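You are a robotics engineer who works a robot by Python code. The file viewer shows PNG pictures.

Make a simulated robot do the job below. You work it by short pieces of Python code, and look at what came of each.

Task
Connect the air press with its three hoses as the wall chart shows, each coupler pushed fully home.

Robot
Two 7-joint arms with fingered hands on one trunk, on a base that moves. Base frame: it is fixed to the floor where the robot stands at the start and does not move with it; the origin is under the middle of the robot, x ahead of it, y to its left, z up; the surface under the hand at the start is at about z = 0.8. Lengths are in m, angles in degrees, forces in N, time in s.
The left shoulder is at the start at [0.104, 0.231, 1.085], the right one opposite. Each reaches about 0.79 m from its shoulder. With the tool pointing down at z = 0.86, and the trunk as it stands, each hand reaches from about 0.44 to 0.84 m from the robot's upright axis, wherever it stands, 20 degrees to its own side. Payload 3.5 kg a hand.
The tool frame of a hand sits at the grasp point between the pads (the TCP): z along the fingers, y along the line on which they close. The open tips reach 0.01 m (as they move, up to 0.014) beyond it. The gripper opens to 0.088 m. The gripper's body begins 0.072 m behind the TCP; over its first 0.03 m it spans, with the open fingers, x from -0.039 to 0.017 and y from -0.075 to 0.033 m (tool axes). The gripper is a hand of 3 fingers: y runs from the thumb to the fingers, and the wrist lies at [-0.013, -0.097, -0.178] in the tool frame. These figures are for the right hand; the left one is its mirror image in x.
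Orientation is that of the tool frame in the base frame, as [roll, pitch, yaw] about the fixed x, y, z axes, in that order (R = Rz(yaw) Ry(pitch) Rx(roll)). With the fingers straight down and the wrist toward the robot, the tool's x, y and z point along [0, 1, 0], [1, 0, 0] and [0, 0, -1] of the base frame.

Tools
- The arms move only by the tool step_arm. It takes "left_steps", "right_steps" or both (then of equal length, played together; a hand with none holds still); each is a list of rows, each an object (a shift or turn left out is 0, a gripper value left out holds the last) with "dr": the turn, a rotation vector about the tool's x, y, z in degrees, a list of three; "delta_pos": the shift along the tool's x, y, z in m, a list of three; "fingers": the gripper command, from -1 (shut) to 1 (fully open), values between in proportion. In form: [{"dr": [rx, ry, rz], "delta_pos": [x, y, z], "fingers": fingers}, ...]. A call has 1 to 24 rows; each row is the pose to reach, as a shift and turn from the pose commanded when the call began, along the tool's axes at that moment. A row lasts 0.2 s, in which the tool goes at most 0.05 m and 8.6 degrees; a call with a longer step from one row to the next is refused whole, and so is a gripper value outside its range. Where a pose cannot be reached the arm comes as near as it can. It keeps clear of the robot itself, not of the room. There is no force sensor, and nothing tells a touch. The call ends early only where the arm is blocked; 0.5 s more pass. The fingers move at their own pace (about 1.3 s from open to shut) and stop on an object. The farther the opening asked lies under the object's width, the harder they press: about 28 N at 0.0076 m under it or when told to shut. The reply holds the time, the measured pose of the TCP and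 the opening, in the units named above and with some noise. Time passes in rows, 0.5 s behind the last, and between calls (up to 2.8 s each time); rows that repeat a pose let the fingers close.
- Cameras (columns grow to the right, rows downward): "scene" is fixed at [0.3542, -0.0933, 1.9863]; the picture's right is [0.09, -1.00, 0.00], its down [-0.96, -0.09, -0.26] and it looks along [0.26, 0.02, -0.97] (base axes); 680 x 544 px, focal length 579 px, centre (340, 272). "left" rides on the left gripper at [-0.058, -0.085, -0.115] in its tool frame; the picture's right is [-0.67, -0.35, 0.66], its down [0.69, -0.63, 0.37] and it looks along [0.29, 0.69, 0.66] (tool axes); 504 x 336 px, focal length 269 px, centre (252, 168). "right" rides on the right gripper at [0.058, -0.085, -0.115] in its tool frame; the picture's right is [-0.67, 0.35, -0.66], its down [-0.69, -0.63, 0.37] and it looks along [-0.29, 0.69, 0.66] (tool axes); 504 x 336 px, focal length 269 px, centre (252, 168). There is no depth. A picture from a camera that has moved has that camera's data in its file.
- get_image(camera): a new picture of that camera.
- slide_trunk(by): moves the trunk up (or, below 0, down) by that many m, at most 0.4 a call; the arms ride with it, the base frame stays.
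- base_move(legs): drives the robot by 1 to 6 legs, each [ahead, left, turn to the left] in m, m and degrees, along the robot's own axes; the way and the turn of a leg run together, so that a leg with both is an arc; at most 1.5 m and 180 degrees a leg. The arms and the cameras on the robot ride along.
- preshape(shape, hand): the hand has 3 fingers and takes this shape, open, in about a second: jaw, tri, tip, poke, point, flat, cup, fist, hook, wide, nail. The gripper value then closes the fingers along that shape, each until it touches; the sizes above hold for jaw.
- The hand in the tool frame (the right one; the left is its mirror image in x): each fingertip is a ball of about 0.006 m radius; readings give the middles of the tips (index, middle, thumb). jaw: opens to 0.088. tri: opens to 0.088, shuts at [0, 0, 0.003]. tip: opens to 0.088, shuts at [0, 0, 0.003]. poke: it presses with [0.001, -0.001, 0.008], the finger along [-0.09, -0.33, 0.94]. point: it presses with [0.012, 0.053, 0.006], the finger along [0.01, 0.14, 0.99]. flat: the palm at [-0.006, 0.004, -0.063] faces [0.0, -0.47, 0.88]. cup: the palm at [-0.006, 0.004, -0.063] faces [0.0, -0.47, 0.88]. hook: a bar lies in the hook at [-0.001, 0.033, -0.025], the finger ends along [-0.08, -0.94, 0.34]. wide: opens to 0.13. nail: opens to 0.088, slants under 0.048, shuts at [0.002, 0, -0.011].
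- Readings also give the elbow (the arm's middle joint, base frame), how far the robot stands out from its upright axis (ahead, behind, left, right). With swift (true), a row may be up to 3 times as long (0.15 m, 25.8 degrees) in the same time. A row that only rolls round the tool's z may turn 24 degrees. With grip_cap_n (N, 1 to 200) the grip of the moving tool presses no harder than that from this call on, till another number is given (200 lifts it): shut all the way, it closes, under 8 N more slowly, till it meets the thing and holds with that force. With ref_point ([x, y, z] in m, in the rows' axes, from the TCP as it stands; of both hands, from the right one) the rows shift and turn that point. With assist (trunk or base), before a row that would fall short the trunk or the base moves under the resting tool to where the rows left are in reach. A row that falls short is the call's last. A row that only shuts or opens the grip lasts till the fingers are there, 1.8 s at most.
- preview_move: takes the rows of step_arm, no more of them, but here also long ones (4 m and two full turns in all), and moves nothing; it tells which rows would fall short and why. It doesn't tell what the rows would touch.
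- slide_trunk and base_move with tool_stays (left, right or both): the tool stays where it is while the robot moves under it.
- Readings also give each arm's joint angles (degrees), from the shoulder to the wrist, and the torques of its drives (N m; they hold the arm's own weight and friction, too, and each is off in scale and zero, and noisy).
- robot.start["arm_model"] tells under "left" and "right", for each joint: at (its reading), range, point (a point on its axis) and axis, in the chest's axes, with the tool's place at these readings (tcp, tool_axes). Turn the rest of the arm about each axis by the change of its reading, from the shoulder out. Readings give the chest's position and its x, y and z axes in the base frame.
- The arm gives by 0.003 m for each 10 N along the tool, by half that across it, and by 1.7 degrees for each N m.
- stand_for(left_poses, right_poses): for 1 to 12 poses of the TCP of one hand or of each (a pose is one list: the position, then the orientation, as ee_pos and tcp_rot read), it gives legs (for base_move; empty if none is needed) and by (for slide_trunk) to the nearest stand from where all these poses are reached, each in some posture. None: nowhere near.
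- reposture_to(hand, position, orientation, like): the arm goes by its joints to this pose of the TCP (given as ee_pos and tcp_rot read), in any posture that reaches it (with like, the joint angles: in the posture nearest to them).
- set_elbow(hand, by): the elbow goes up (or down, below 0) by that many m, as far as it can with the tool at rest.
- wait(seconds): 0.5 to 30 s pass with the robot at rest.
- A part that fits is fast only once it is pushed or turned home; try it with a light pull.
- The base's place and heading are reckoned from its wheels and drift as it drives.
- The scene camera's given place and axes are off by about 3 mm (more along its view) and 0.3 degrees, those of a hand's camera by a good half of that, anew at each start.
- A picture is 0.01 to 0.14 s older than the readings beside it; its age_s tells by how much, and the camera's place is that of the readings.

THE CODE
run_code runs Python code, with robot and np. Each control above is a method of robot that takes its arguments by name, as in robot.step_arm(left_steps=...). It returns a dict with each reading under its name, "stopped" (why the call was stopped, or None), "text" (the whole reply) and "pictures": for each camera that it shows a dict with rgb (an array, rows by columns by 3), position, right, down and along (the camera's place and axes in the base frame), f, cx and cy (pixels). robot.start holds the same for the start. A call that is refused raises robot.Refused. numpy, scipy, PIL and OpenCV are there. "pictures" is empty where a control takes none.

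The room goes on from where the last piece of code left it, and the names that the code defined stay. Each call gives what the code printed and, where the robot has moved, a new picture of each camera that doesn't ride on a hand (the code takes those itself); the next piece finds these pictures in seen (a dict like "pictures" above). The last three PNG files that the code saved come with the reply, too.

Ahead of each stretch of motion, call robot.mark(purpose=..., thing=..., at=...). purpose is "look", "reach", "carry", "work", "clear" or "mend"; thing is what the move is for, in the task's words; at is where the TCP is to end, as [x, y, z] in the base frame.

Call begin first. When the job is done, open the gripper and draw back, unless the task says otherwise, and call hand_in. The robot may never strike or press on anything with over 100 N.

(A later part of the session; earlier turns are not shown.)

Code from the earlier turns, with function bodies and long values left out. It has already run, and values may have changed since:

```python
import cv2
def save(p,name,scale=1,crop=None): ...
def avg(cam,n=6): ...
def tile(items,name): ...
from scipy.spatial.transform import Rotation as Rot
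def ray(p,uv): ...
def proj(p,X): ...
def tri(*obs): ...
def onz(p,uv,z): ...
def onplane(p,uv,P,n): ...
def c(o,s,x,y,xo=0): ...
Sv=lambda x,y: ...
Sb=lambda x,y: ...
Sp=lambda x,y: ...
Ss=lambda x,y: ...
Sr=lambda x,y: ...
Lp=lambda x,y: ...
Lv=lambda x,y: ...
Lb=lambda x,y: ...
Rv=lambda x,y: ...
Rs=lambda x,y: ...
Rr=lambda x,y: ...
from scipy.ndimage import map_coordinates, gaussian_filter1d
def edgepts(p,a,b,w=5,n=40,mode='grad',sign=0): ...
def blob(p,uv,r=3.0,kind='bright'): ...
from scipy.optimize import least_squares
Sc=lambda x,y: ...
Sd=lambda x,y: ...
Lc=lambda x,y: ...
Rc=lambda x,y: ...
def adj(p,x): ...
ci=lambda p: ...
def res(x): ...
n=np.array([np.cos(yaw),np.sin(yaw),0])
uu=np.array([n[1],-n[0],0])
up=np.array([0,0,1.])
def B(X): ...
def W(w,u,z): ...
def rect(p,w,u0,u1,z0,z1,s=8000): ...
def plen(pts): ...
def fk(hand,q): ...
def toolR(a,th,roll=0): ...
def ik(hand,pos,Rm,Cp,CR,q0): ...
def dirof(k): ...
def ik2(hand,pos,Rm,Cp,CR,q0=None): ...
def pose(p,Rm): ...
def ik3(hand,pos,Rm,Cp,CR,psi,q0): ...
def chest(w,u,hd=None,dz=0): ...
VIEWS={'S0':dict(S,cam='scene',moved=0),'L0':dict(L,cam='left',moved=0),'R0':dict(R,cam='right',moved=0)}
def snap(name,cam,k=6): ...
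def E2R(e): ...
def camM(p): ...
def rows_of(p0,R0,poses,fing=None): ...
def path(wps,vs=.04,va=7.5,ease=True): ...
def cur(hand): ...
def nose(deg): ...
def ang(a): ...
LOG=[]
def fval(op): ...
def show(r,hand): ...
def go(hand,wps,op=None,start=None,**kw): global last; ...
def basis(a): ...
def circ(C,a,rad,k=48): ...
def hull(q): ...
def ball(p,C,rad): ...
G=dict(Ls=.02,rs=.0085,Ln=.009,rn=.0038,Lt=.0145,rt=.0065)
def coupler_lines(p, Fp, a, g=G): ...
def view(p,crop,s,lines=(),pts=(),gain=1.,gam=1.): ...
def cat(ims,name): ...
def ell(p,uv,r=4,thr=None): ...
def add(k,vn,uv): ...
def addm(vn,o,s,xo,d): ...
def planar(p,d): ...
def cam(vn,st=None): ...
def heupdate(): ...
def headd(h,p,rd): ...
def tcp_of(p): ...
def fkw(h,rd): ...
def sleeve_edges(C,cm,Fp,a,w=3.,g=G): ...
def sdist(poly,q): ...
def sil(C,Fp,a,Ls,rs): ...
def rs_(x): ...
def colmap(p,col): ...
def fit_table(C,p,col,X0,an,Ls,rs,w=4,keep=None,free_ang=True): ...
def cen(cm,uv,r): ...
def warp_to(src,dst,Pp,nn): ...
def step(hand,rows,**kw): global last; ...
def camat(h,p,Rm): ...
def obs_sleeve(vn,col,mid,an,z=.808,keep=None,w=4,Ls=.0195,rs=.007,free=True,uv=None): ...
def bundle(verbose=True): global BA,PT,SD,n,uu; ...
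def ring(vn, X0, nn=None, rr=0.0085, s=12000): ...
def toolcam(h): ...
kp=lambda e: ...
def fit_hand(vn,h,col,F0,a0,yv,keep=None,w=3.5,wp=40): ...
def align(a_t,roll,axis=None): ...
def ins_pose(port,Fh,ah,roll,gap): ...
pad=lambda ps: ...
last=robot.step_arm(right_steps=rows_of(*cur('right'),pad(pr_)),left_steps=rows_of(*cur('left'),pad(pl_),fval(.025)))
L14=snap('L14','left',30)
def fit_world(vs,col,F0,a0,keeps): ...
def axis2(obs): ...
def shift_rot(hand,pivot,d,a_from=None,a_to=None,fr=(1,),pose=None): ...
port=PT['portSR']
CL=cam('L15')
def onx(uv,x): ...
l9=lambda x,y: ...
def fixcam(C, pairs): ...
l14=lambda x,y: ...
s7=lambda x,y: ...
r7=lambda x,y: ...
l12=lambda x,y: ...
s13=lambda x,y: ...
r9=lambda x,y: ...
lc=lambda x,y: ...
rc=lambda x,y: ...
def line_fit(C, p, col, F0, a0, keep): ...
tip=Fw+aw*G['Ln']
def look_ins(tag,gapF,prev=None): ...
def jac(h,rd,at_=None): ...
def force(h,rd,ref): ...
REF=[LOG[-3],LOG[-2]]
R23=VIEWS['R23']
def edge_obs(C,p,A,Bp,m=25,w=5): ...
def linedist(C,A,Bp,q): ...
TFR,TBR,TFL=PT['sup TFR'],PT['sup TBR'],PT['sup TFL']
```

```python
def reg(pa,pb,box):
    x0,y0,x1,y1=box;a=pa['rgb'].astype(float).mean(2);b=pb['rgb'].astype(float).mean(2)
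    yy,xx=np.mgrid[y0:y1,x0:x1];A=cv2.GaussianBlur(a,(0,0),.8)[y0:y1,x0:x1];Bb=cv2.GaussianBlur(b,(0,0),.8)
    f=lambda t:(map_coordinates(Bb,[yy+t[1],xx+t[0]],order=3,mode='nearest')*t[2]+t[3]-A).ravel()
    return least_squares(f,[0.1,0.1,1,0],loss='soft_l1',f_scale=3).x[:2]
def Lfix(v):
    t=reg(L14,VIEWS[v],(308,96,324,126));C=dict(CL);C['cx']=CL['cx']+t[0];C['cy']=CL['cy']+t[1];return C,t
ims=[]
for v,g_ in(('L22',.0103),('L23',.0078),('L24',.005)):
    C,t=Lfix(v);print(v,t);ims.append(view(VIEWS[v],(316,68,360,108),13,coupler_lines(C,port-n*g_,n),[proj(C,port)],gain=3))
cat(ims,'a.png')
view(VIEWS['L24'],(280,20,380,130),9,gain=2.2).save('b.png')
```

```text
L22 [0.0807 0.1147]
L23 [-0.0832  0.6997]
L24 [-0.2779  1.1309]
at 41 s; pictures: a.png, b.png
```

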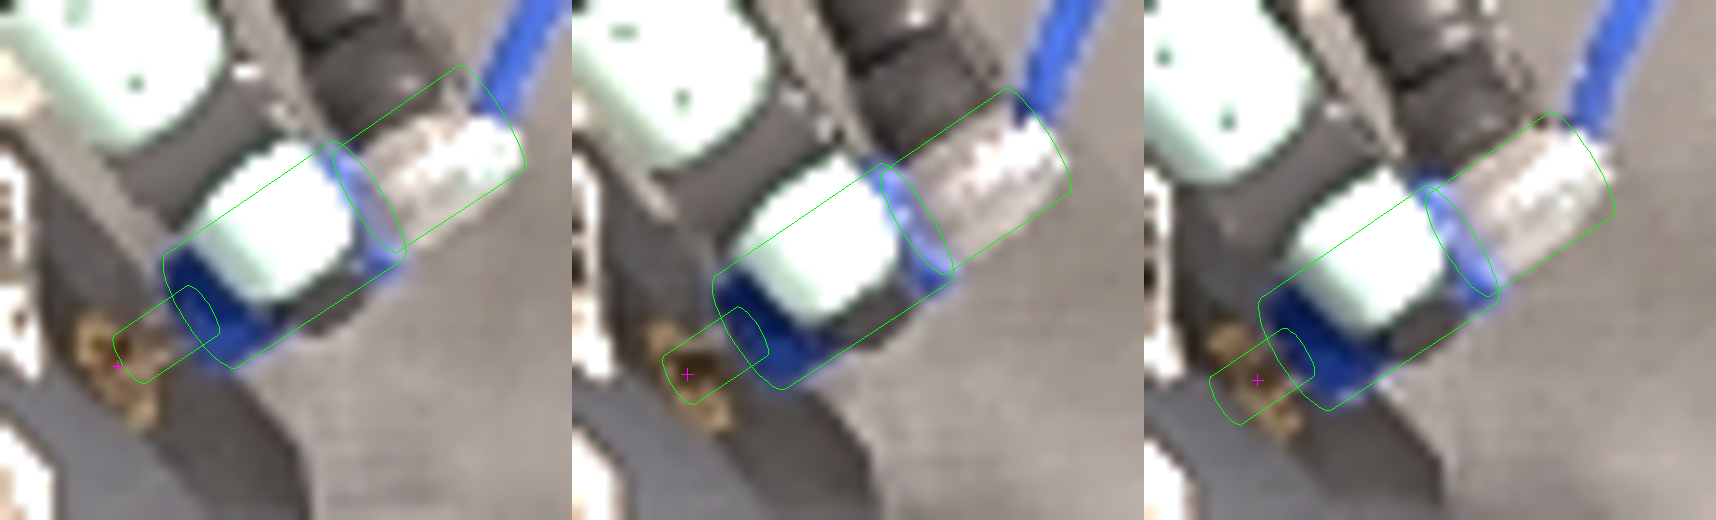

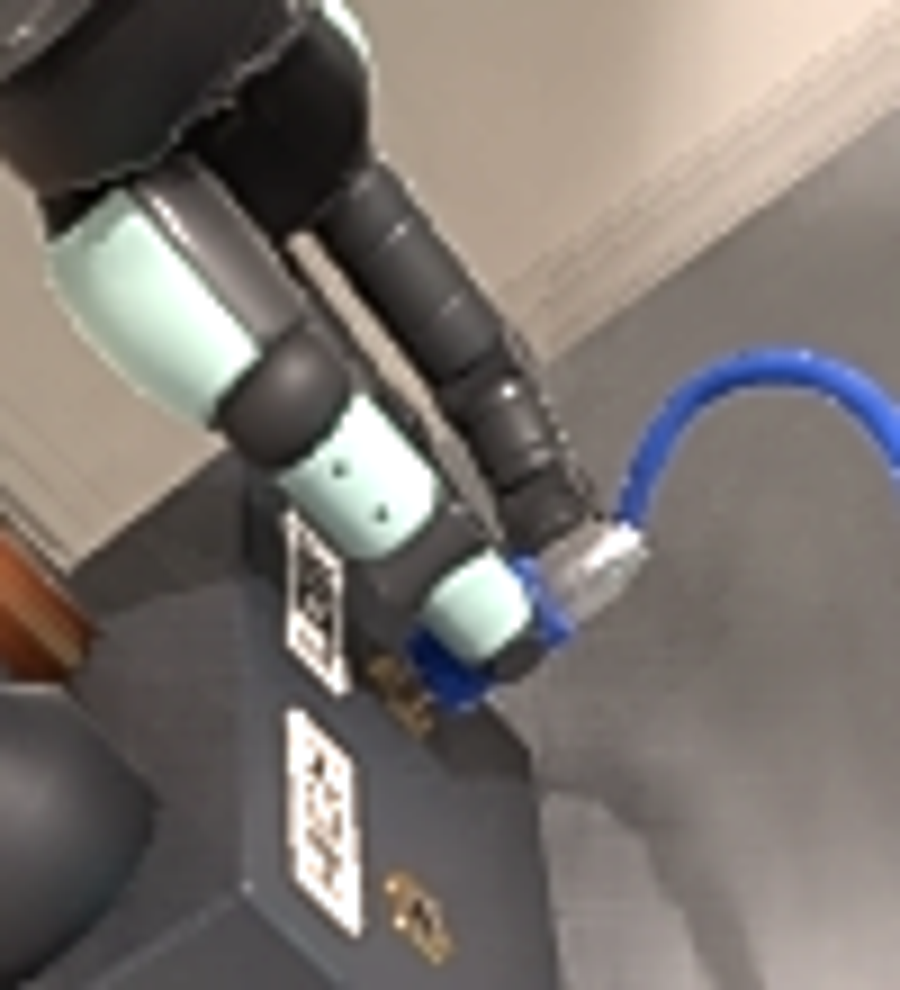

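```python
r=step('right',shift_rot('right',tip,n*.008,fr=[(1,.3),(1,.8),(1,1)]),grip_cap_n=25)
print('force',force('right',last,REF))
R25=snap('R25','right',12);L25=snap('L25','left',24);C,t=Lfix('L25');print(t,B(tcp_of(R25)[0]))
cat([view(L25,(310,62,370,112),14,coupler_lines(C,port-n*.0,n),[proj(C,port)],gain=2.6),view(R25,(206,170,296,250),8,gain=2.2)],'a.png')
```

```text
t 41.5 stopped None right B [0.7013 0.326  0.8428] rot [-156.0, -0.7, -14.5] open 0.0067 
 tips [[0.0035, 0.0088, 0.0034], [-0.0104, 0.0114, 0.0034], [-0.0056, -0.0091, 0.0017]] 
 q [81.4, 79.2, -71.2, 77.1, 115.3, -102.4, 139.4] elbow [0.408 0.363 1.083] tq [11.31, 3.49, 9.25, -1.76, -0.7, 3.7, 0.42] chest [0.1884, 0.0636, 1.0654]
force [24.3 -4.  -5.3]
[-0.7163  1.6771] [0.699  0.3263 0.8424]
at 42 s; pictures: scene, a.png
```

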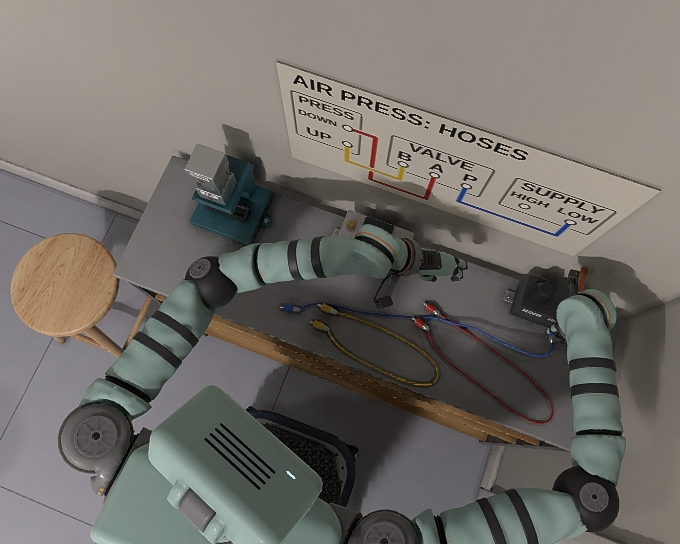

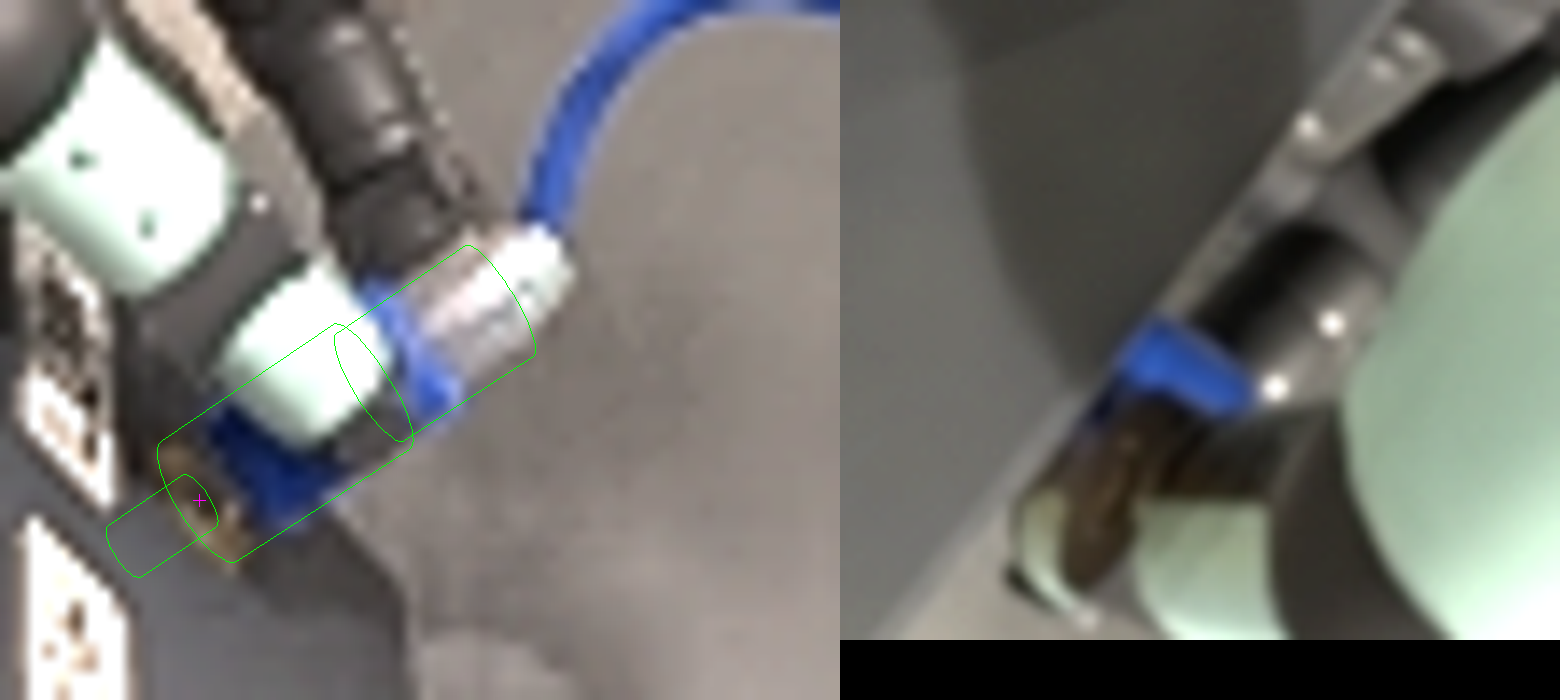

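```python
L25=snap('L25','left',60);ims=[]
for v,g_ in(('L24',.005),('L25',.005)):
    C,t=Lfix(v);ims.append(view(VIEWS[v],(316,68,360,108),18,coupler_lines(C,port-n*g_,n),[proj(C,port)],gain=2.6))
cat(ims,'a.png')
view(R25,(0,0,504,336),3,pts=[proj(cam('R25'),PT[k]) for k in('sup TFR','sup TBR','sup TFL')],gain=1.6).save('b.png')
S25=snap('S25','scene',16);view(S25,(520,295,580,370),12,pts=[proj(cam('S0'),port)],gain=1.8).save('c.png')
```

```text
at 42 s; pictures: a.png, b.png, c.png
```

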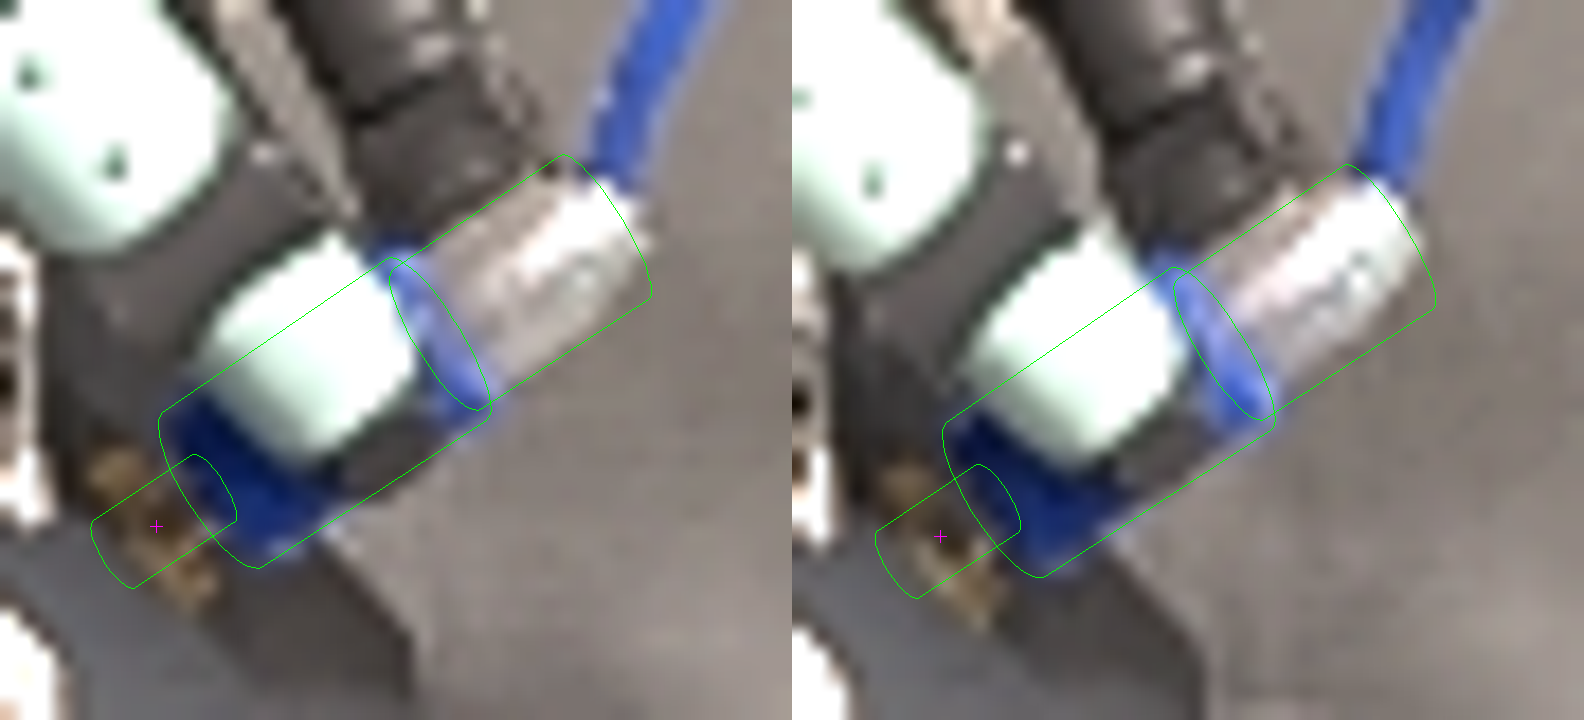

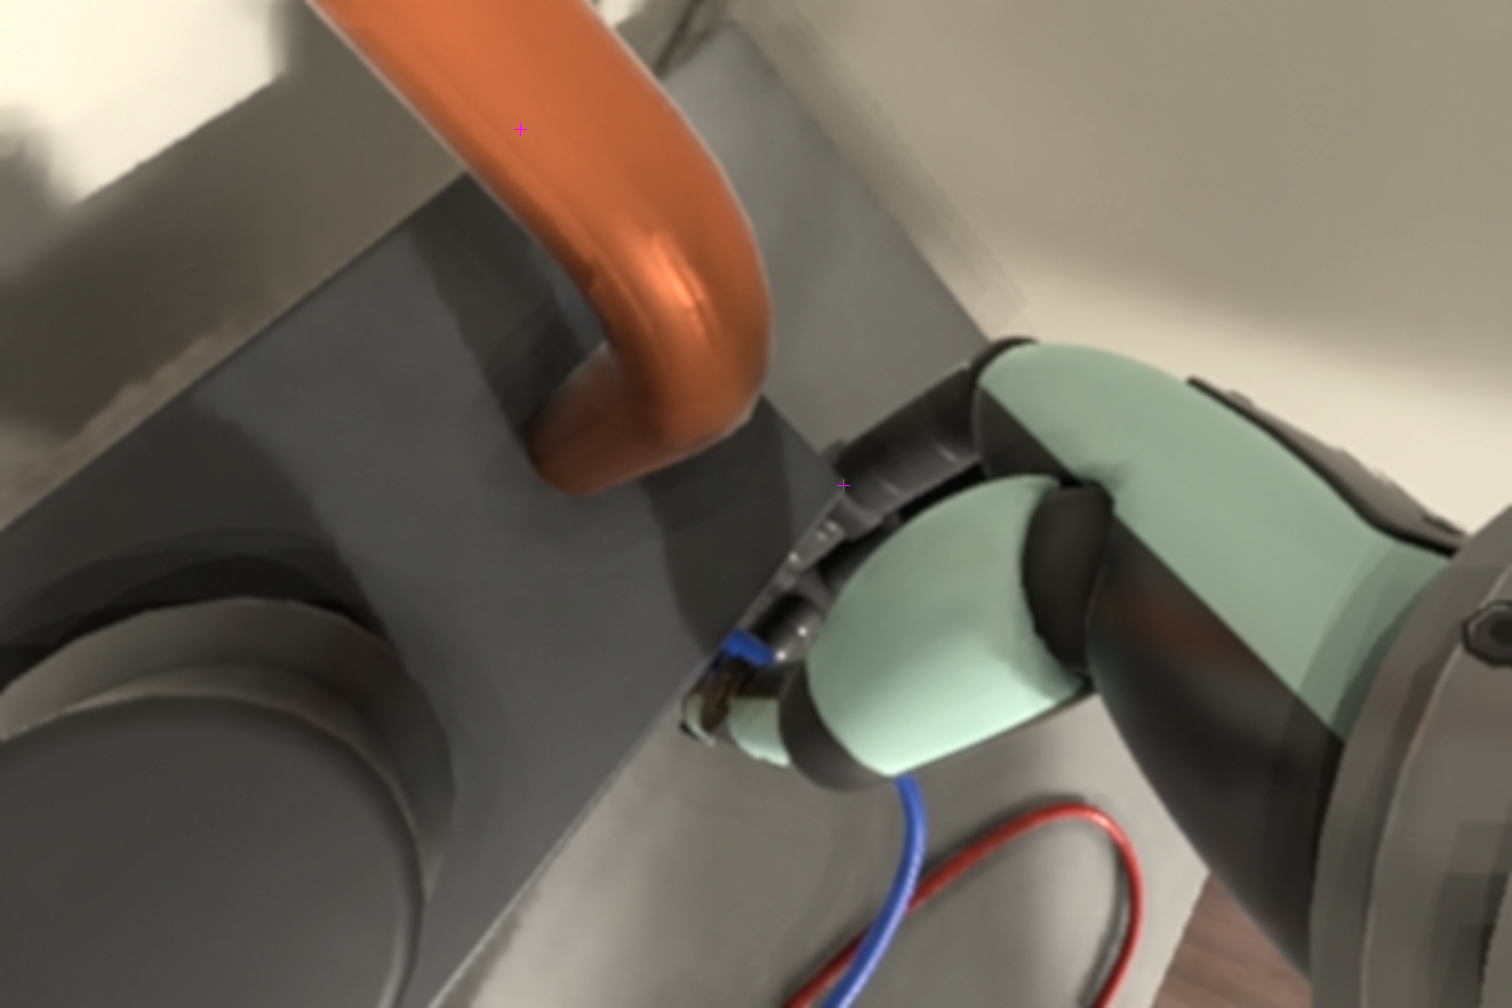

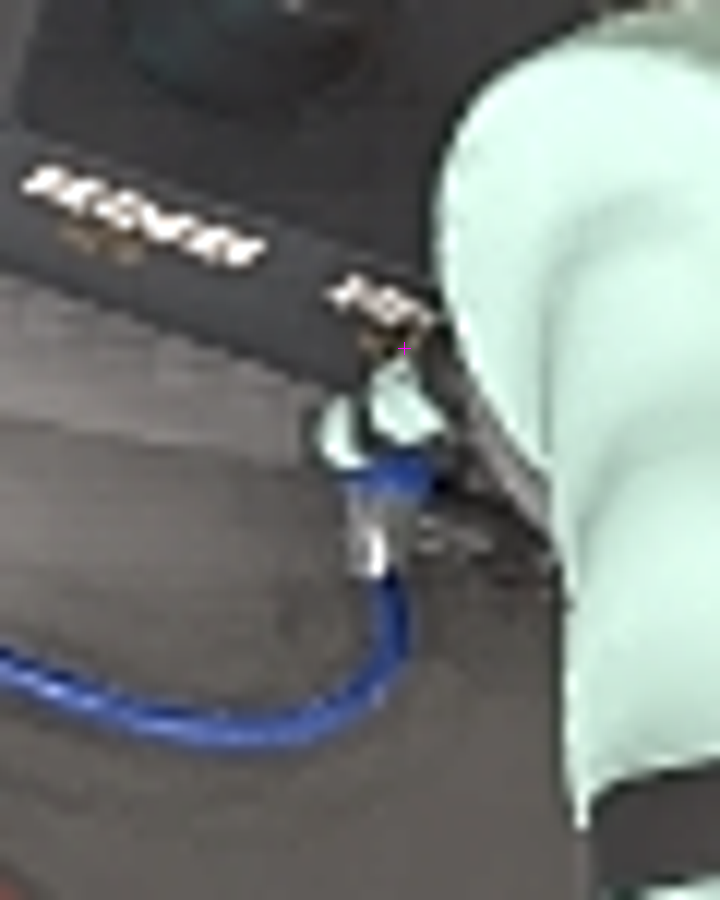

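```python
s12=lambda x,y:c((520,295),12,x,y);l18=lambda x,y:c((316,68),18,x,y,792)
C,t=Lfix('L25')
for nm,a_,b_ in(('tail',s12(380,572),l18(1398,205)),('rear',s12(388,487),l18(1222,335))):
    X,e=tri((cam('S0'),a_),(C,b_));print(nm,B(X),e)
print('scene at port height',B(onz(cam('S0'),s12(380,572),.8413)),B(onz(cam('S0'),s12(388,487),.8413)))
C25=fixcam(cam('R25'),[(PT['sup TFR'],np.array([845,487])/3)])
r8=lambda x,y:c((206,170),8,x,y,840)
print('far edge',B(onz(C25,r8(1165,320),.8413)),B(onz(C25,r8(1255,385),.8413)))
cat([view(VIEWS[v],(230,185,280,235),11,gain=2.2) for v in('R22','R24','R25')],'a.png')
```

```text
tail [0.675  0.3294 0.8391] [array([-0. ,  0.1]), array([-0.2,  0.1])]
rear [0.6891 0.3266 0.8398] [array([-0. ,  0.1]), array([-0.1,  0.1])]
scene at port height [0.6746 0.3287 0.8413] [0.6889 0.3262 0.8413]
cam fix mm [-0.2 -0.3  0. ] [ 0.01 -0.01 -0.  ] res [-0. -0.]
far edge [0.6978 0.3317 0.8413] [0.6889 0.3329 0.8413]
at 42 s; pictures: a.png
```

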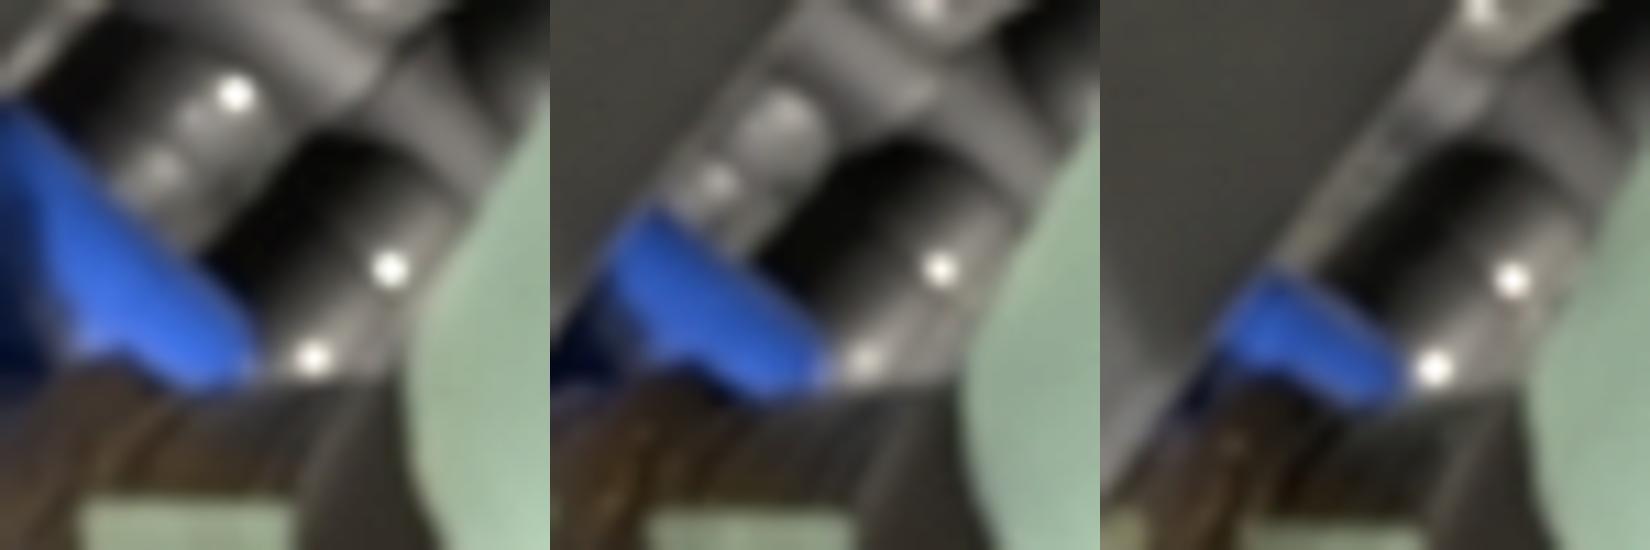

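```python
tipw=W(.7168,.3222,.8413);aw=tipw-W(.675,.3290,.8393);aw/=np.linalg.norm(aw);print(ang(aw))
r=step('right',shift_rot('right',tipw,n*0,aw,n,fr=[.4,.8,1],pose=tcp_of(R25)))
print('force',force('right',last,REF))
def look2(tag,g_=.005):
    Rr_=snap('R'+tag,'right',12);Ll=snap('L'+tag,'left',40);Ss_=snap('S'+tag,'scene',12);C,t=Lfix('L'+tag);print(t,B(tcp_of(Rr_)[0]))
    cat([view(Ll,(316,68,360,108),15,coupler_lines(C,port-n*g_,n),[proj(C,port)],gain=2.6),view(Rr_,(220,180,280,245),8,gain=2.2),view(Ss_,(535,310,570,355),13,coupler_lines(cam('S0'),port-n*g_,n),gain=1.8)],'a.png')
look2('26')
```

```text
9.239901820979146
t 42.6 stopped None right B [0.701  0.3257 0.8427] rot [-156.5, 2.3, -23.4] open 0.0069 
 tips [[0.0039, 0.0097, 0.0026], [-0.0104, 0.0129, 0.0034], [-0.0068, -0.0074, 0.0006]] 
 q [84.1, 77.0, -73.9, 73.8, 120.2, -108.4, 149.4] elbow [0.417 0.355 1.085] tq [11.01, 2.91, 8.84, 0.27, 0.11, 3.12, 0.24] chest [0.189, 0.0637, 1.0655]
force [18.1 -6.5 -3.6]
[-0.2959  1.1272] [0.6995 0.3239 0.8431]
at 43 s; pictures: scene, a.png
```

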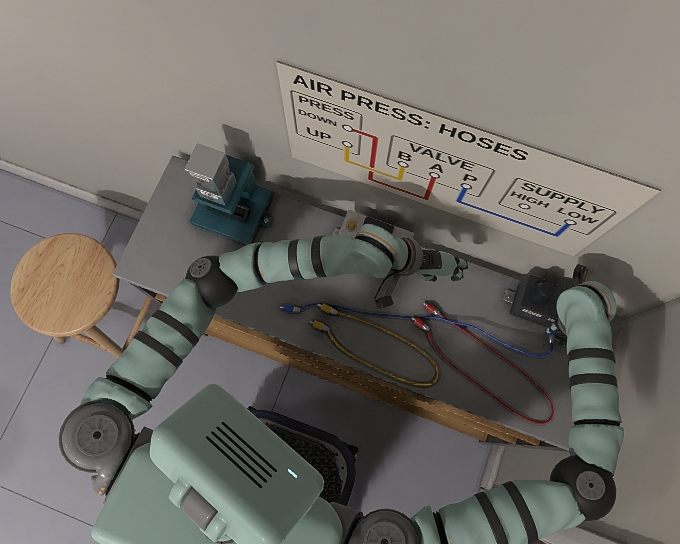

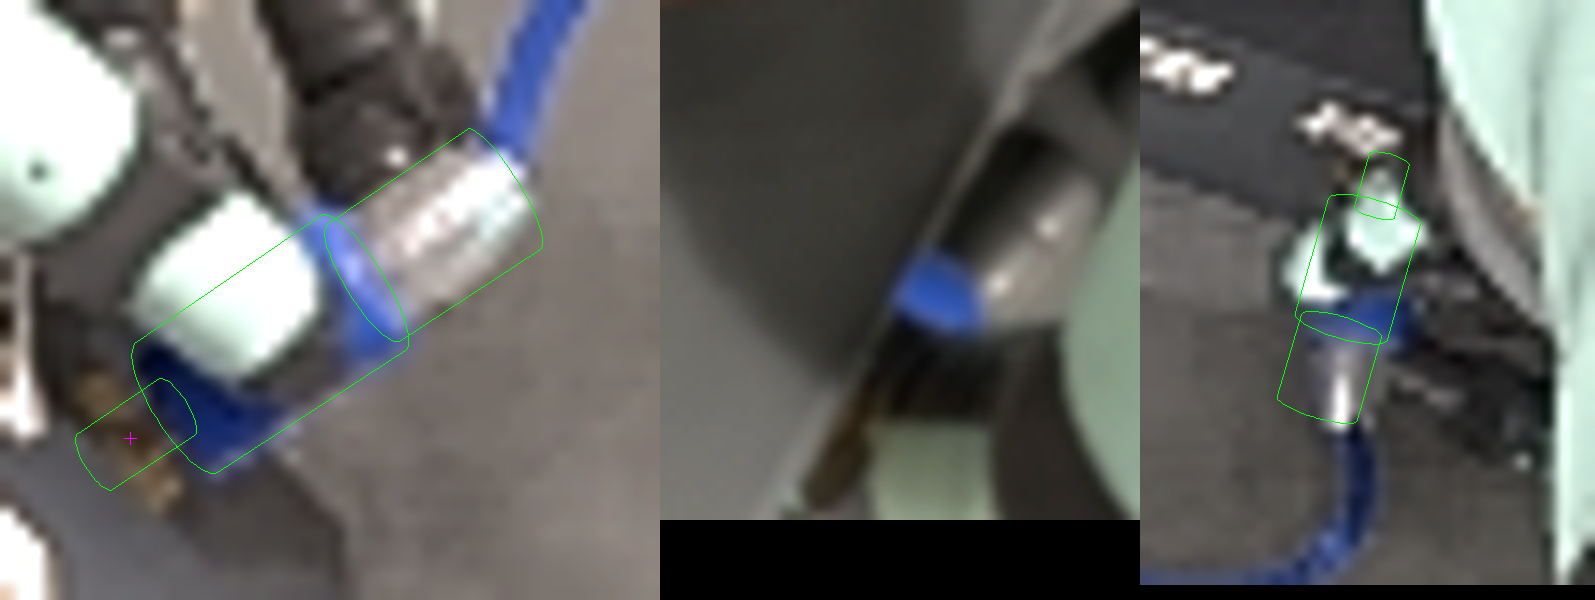

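```python
r=step('right',shift_rot('right',tipw,-n*.0145,n,aw,fr=[(.4,.45),(.9,.8),(1,1)],pose=tcp_of(VIEWS['R26'])),grip_cap_n=16)
print('force',force('right',last,REF))
look2('27')
```

```text
t 43.7 stopped None right B [0.6915 0.3246 0.8413] rot [-156.0, -1.4, -14.3] open 0.0085 
 tips [[0.0039, 0.0097, 0.0026], [-0.0087, 0.0111, 0.0046], [-0.0046, -0.0097, 0.0008]] 
 q [80.3, 82.1, -70.8, 82.1, 114.8, -101.0, 141.0] elbow [0.392 0.371 1.089] tq [7.15, 7.39, 5.26, -0.91, -0.01, -0.19, -0.03] chest [0.1909, 0.0635, 1.0638]
force [-0.7 -0.2  0.2]
[0.0503 0.3755] [0.6897 0.3248 0.8425]
at 44 s; pictures: scene, a.png
```

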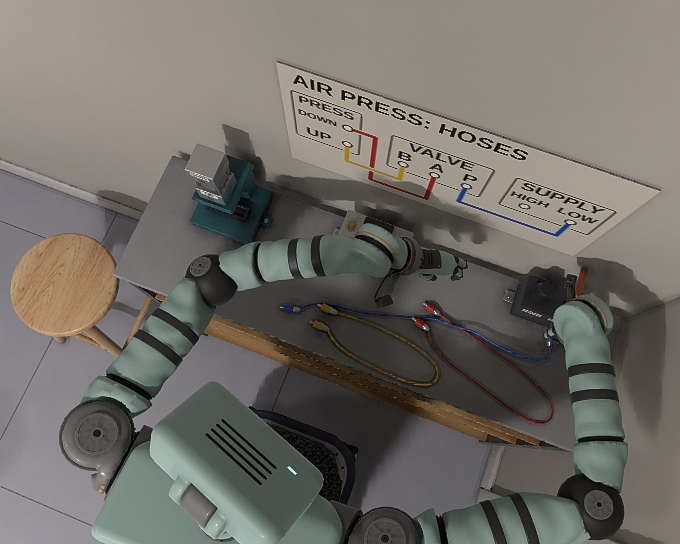

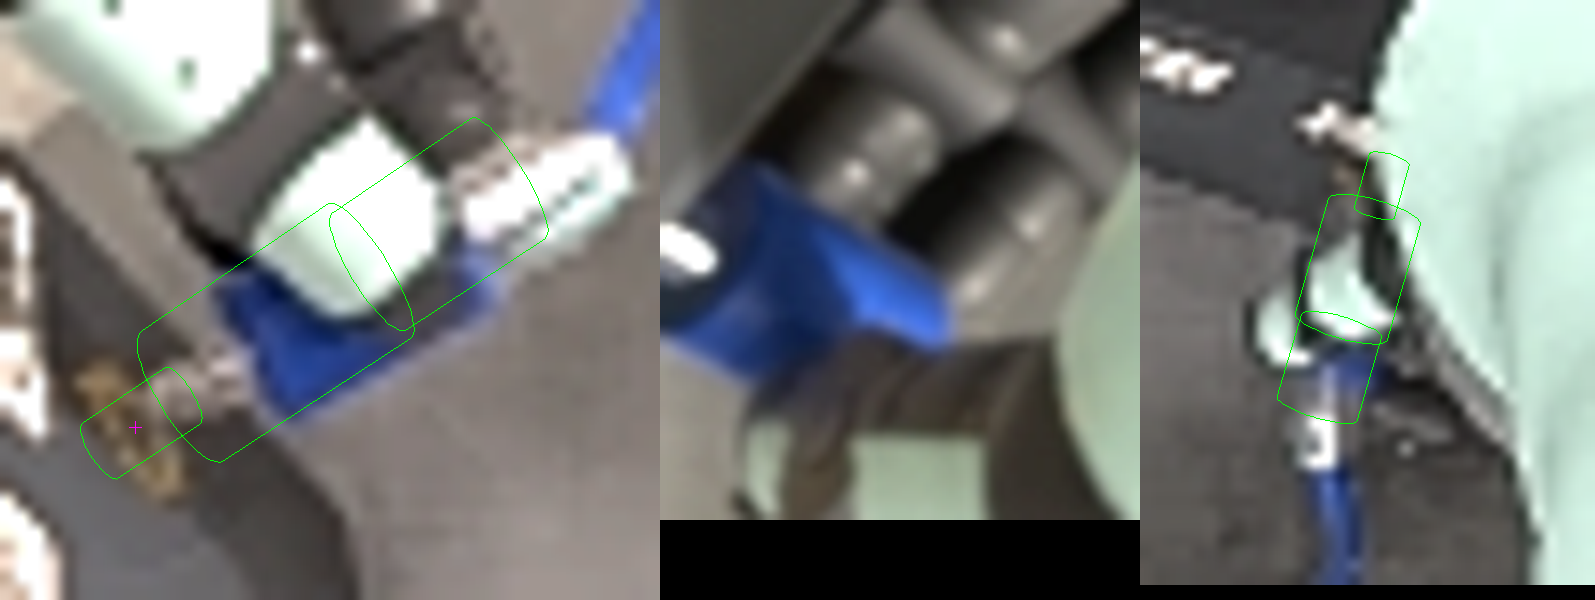

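```python
R27=snap('R27','right',24);L27=snap('L27','left',60);CL27,t=Lfix('L27')
cat([view(L27,(316,68,366,108),18,gain=2.4),view(R27,(205,185,265,232),13,gain=2.2)],'a.png')
view(R27,(230,110,300,170),10,pts=[proj(cam('R27'),TFR)],gain=2).save('b.png')
```

```text
at 44 s; pictures: a.png, b.png
```

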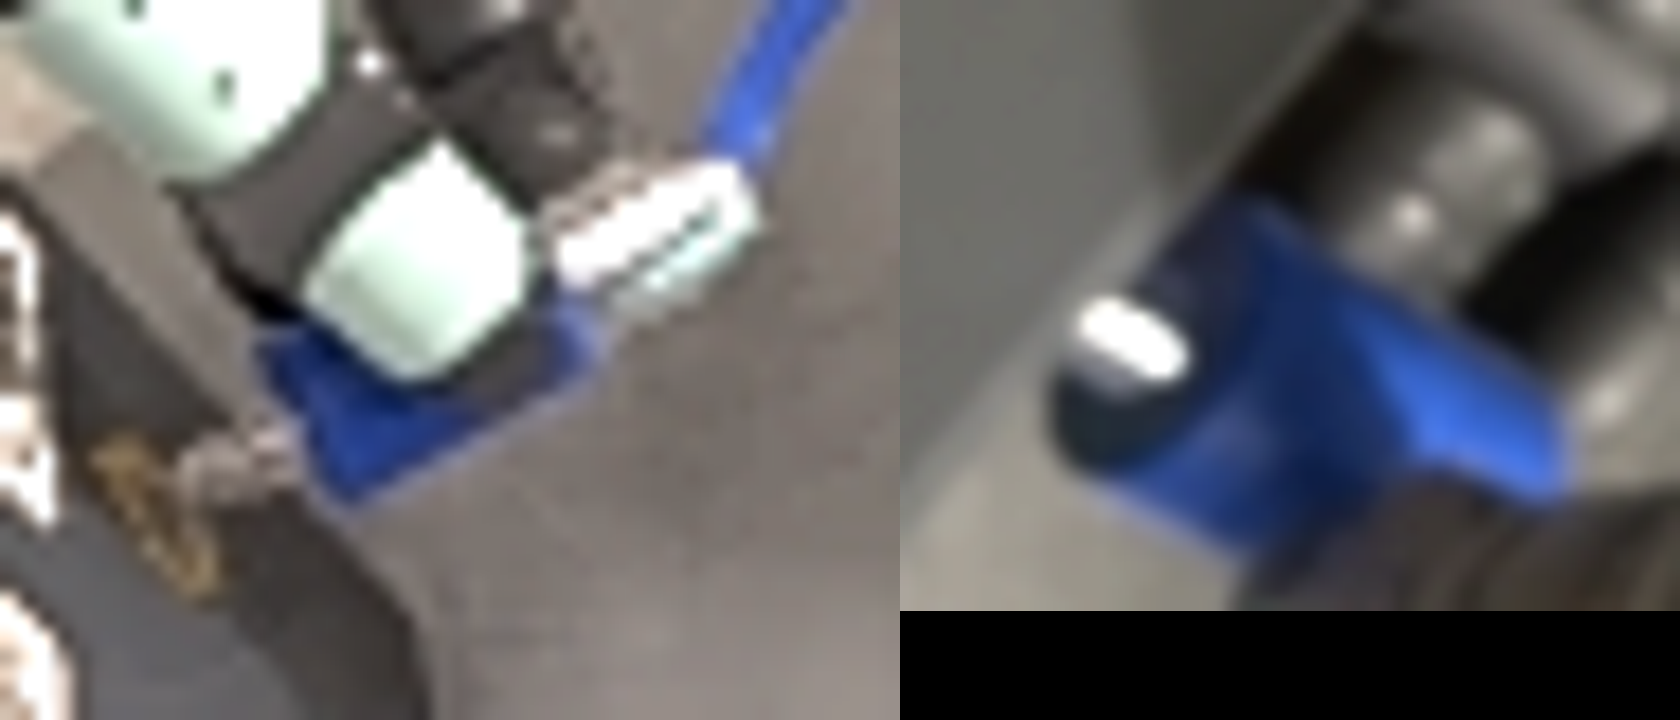

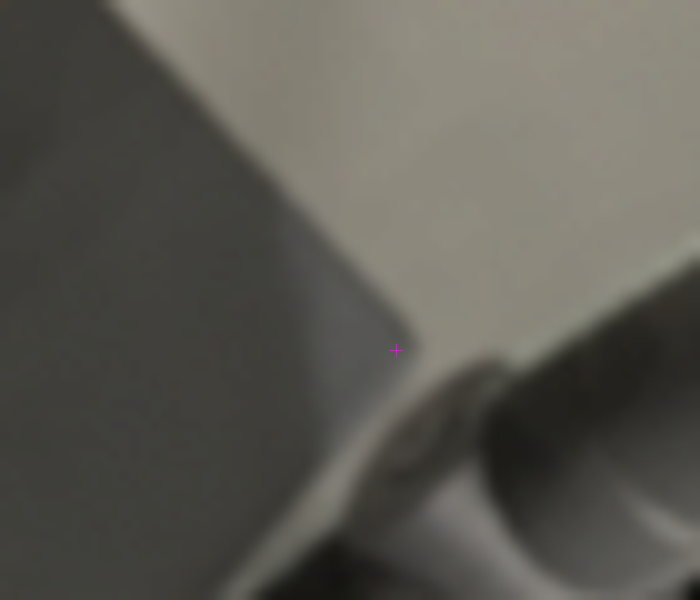

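```python
C27=fixcam(cam('R27'),[(TFR,c((230,110),10,428,345))])
lc=lambda x,y:c((316,68),18,x,y);rc=lambda x,y:c((205,185),13,x,y,900)
F0,e=tri((CL27,lc(303,428)),(C27,rc(1160,332)));print(B(F0),e)
Fr,ar,e=line_fit(C27,R27,'b',F0,nose(12),lambda e:((e[:,1]<220)&(e[:,0]>231))|((e[:,0]<231)&(e[:,1]>221)))
aw,at=axis2([(CL27,lc(180,488),lc(745,195)),(C27,proj(C27,Fr),proj(C27,Fr-ar*.019))])
Fw=at(F0@n);tip=Fw+aw*G['Ln'];print('a',B(aw),ang(aw),'F',B(Fw),'tip',B(tip),'port',B(port))
p,Rt=tcp_of(R27);Ft=Rt.T@(Fw-p);at_=Rt.T@aw;print('in tool',Ft,at_,Ft-at_*Ft[0]/at_[0])
cat([view(L27,(316,68,366,108),18,coupler_lines(CL27,Fw,aw),[proj(CL27,port)],gain=2.4),view(R27,(205,185,265,232),13,coupler_lines(C27,Fw,aw),e[:,:2],gain=2.2)],'a.png')
```

```text
cam fix mm [-1.4  0.2  0.1] [-0.01 -0.04 -0.  ] res [-0.1  0. ]
[0.6997 0.3197 0.8423] [array([ 0. , -0.1]), array([-0.1, -0. ])]
a [ 0.9575 -0.1676  0.2347] 9.925926922827026 F [0.6997 0.3197 0.8425] tip [0.7081 0.3182 0.8446] port [0.7125 0.3224 0.8413]
in tool [ 0.0101 -0.0044  0.0021] [ 0.9662 -0.2195 -0.135 ] [ 0.     -0.0021  0.0035]
at 44 s; pictures: a.png
```

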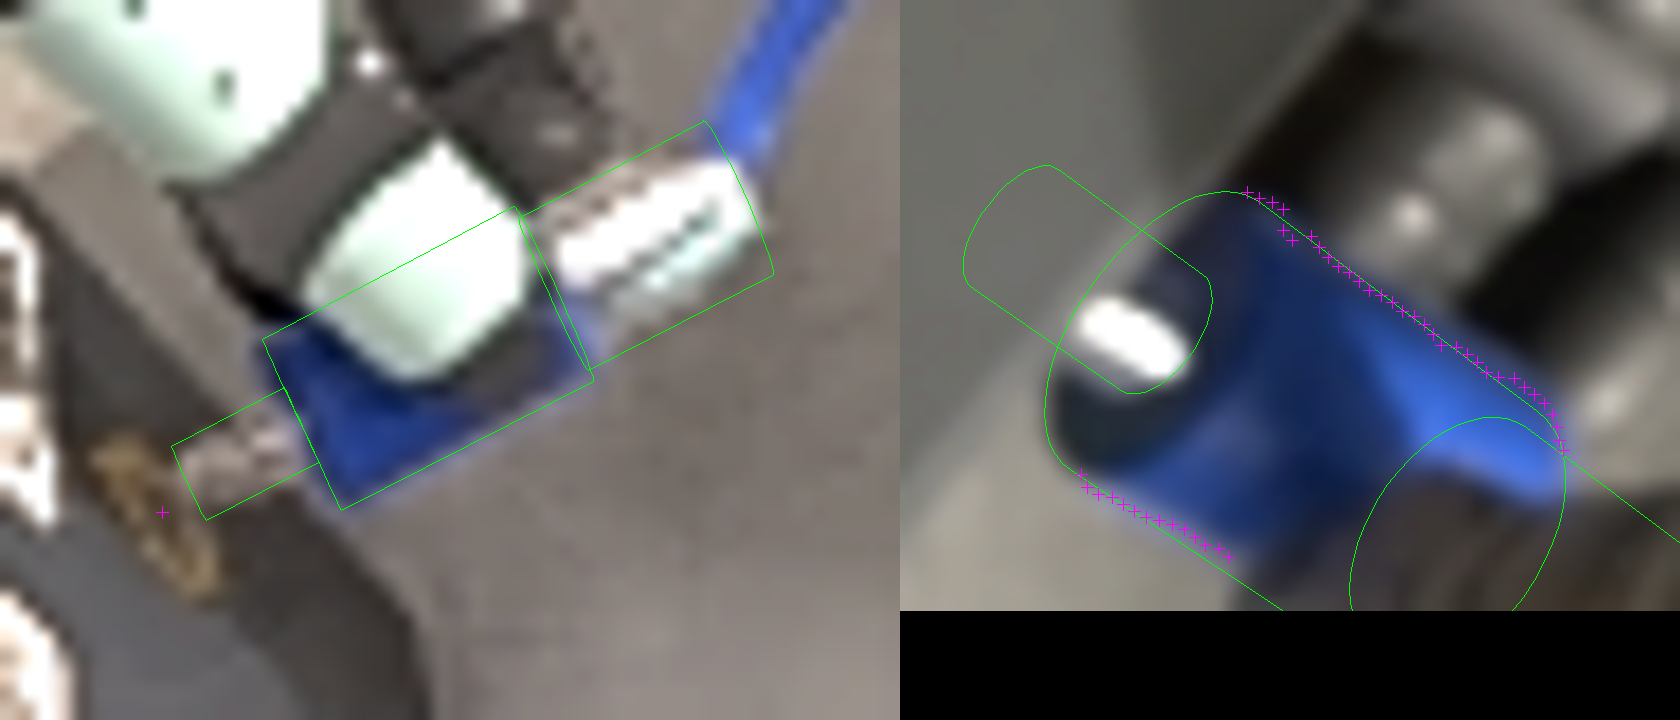

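```python
p,Rt=tcp_of(R27);T=W(.660,.313,.8125);Rg=toolR(nose(0),7)
robot.mark(purpose='mend',thing='blue hose coupler',at=[float(v) for v in T])
ps=path([(p,Rt),(W(.668,.318,.832),toolR(nose(0),5,8)),(T,Rg)],vs=.014,va=8)
rows=rows_of(p,Rt,ps+[ps[-1]]*2);rows[-1]['fingers']=fval(.024);print(robot.preview_move(right_steps=rows)['text'])
r=step('right',rows,grip_cap_n=10)
R28=snap('R28','right',16);L28=snap('L28','left',24);S28=snap('S28','scene',8);headd('right',R28,last)
cat([view(L28,(335,55,405,115),12,gain=2.2),view(R28,(190,165,290,265),8,gain=1.8)],'a.png')
```

```text
every row is in reach
right fingertips at the last pose, as now bent (base frame): [[0.558, -0.489, 0.81], [0.543, -0.488, 0.808], [0.552, -0.469, 0.811]]
t 46.6 stopped None right B [0.6637 0.3122 0.8101] rot [-179.8, -6.9, -15.7] open 0.0246 
 tips [[0.004, 0.0181, 0.0035], [-0.0095, 0.0213, 0.0029], [-0.001, -0.0176, 0.0029]] 
 q [101.3, 80.0, -106.7, 102.0, 97.3, -100.1, 173.3] elbow [0.415 0.353 1.126] tq [6.56, 4.04, 4.73, -1.05, -0.15, -0.32, 0.02] chest [0.1928, 0.063, 1.0625]
at 47 s; pictures: scene, a.png
```

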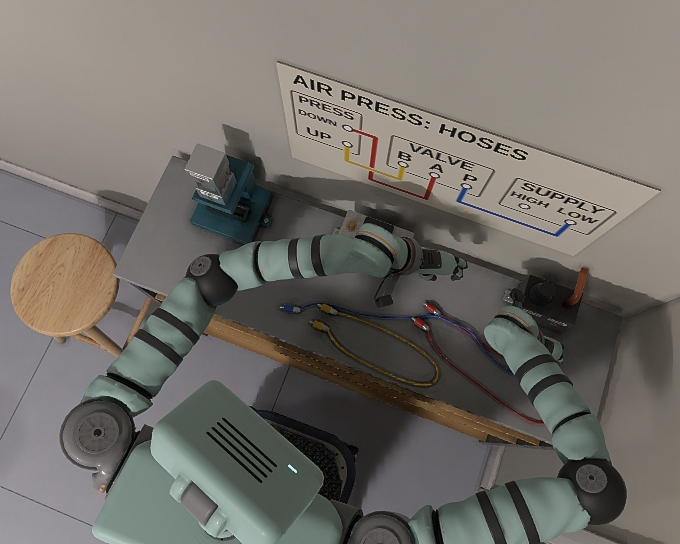

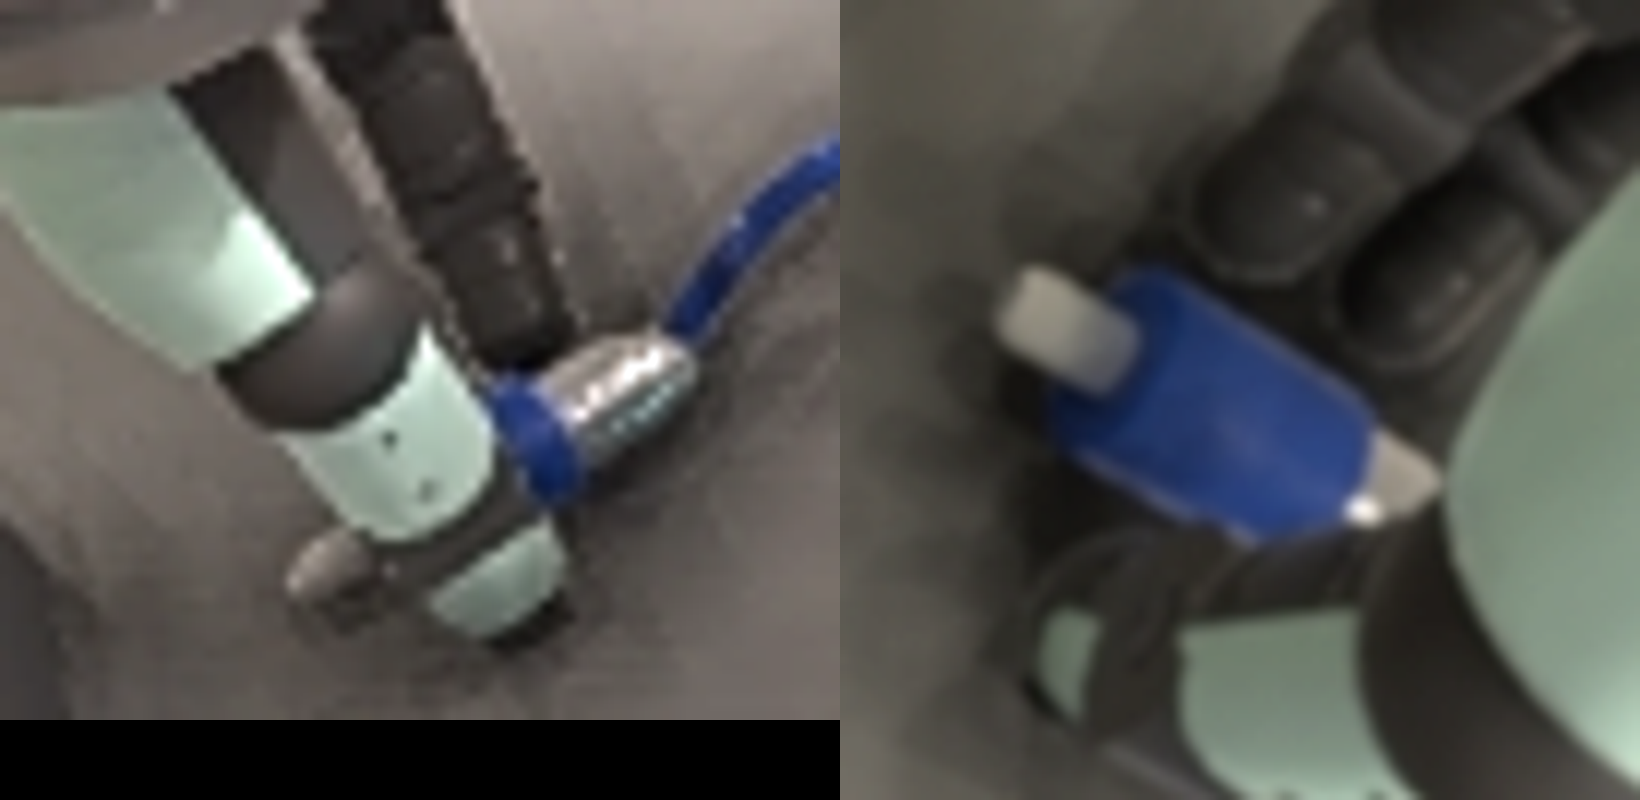

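```python
CL28,t=Lfix('L28');print(t)
lc=lambda x,y:c((335,55),12,x,y);rc=lambda x,y:c((190,165),8,x,y,840)
C28=cam('R28')
tipX,e=tri((CL28,lc(296,584)),(C28,rc(1015,298)));print(B(tipX),e)
Fr,ar,e=line_fit(C28,R28,'b',tipX-nose(10)*.0088-up*.001,nose(10),lambda e:(e[:,1]<230))
aw,at=axis2([(CL28,lc(296,584),lc(690,352)),(C28,proj(C28,Fr),proj(C28,Fr-ar*.019))])
Fw=at(tipX@n-.0088*aw@n);print('a',B(aw),ang(aw),'F',B(Fw))
p,Rt=tcp_of(R28);Ft=Rt.T@(Fw-p);at_=Rt.T@aw;print('in tool',Ft,at_,Ft-at_*Ft[0]/at_[0],B(p))
cat([view(L28,(335,55,405,115),12,coupler_lines(CL28,Fw,aw),gain=2.2),view(R28,(190,165,290,265),8,coupler_lines(C28,Fw,aw),gain=1.8)],'a.png')
```

```text
[0.1049 0.332 ]
[0.6795 0.3048 0.8142] [array([ 0.1, -0.3]), array([-0.7,  0.1])]
a [ 0.9738 -0.1832  0.1344] 10.652655270153922 F [0.6709 0.3079 0.8116]
in tool [ 0.0102 -0.0038  0.0011] [ 0.9827 -0.1846 -0.0163] [ 0.     -0.0019  0.0012] [0.6607 0.3117 0.8114]
at 47 s; pictures: a.png
```

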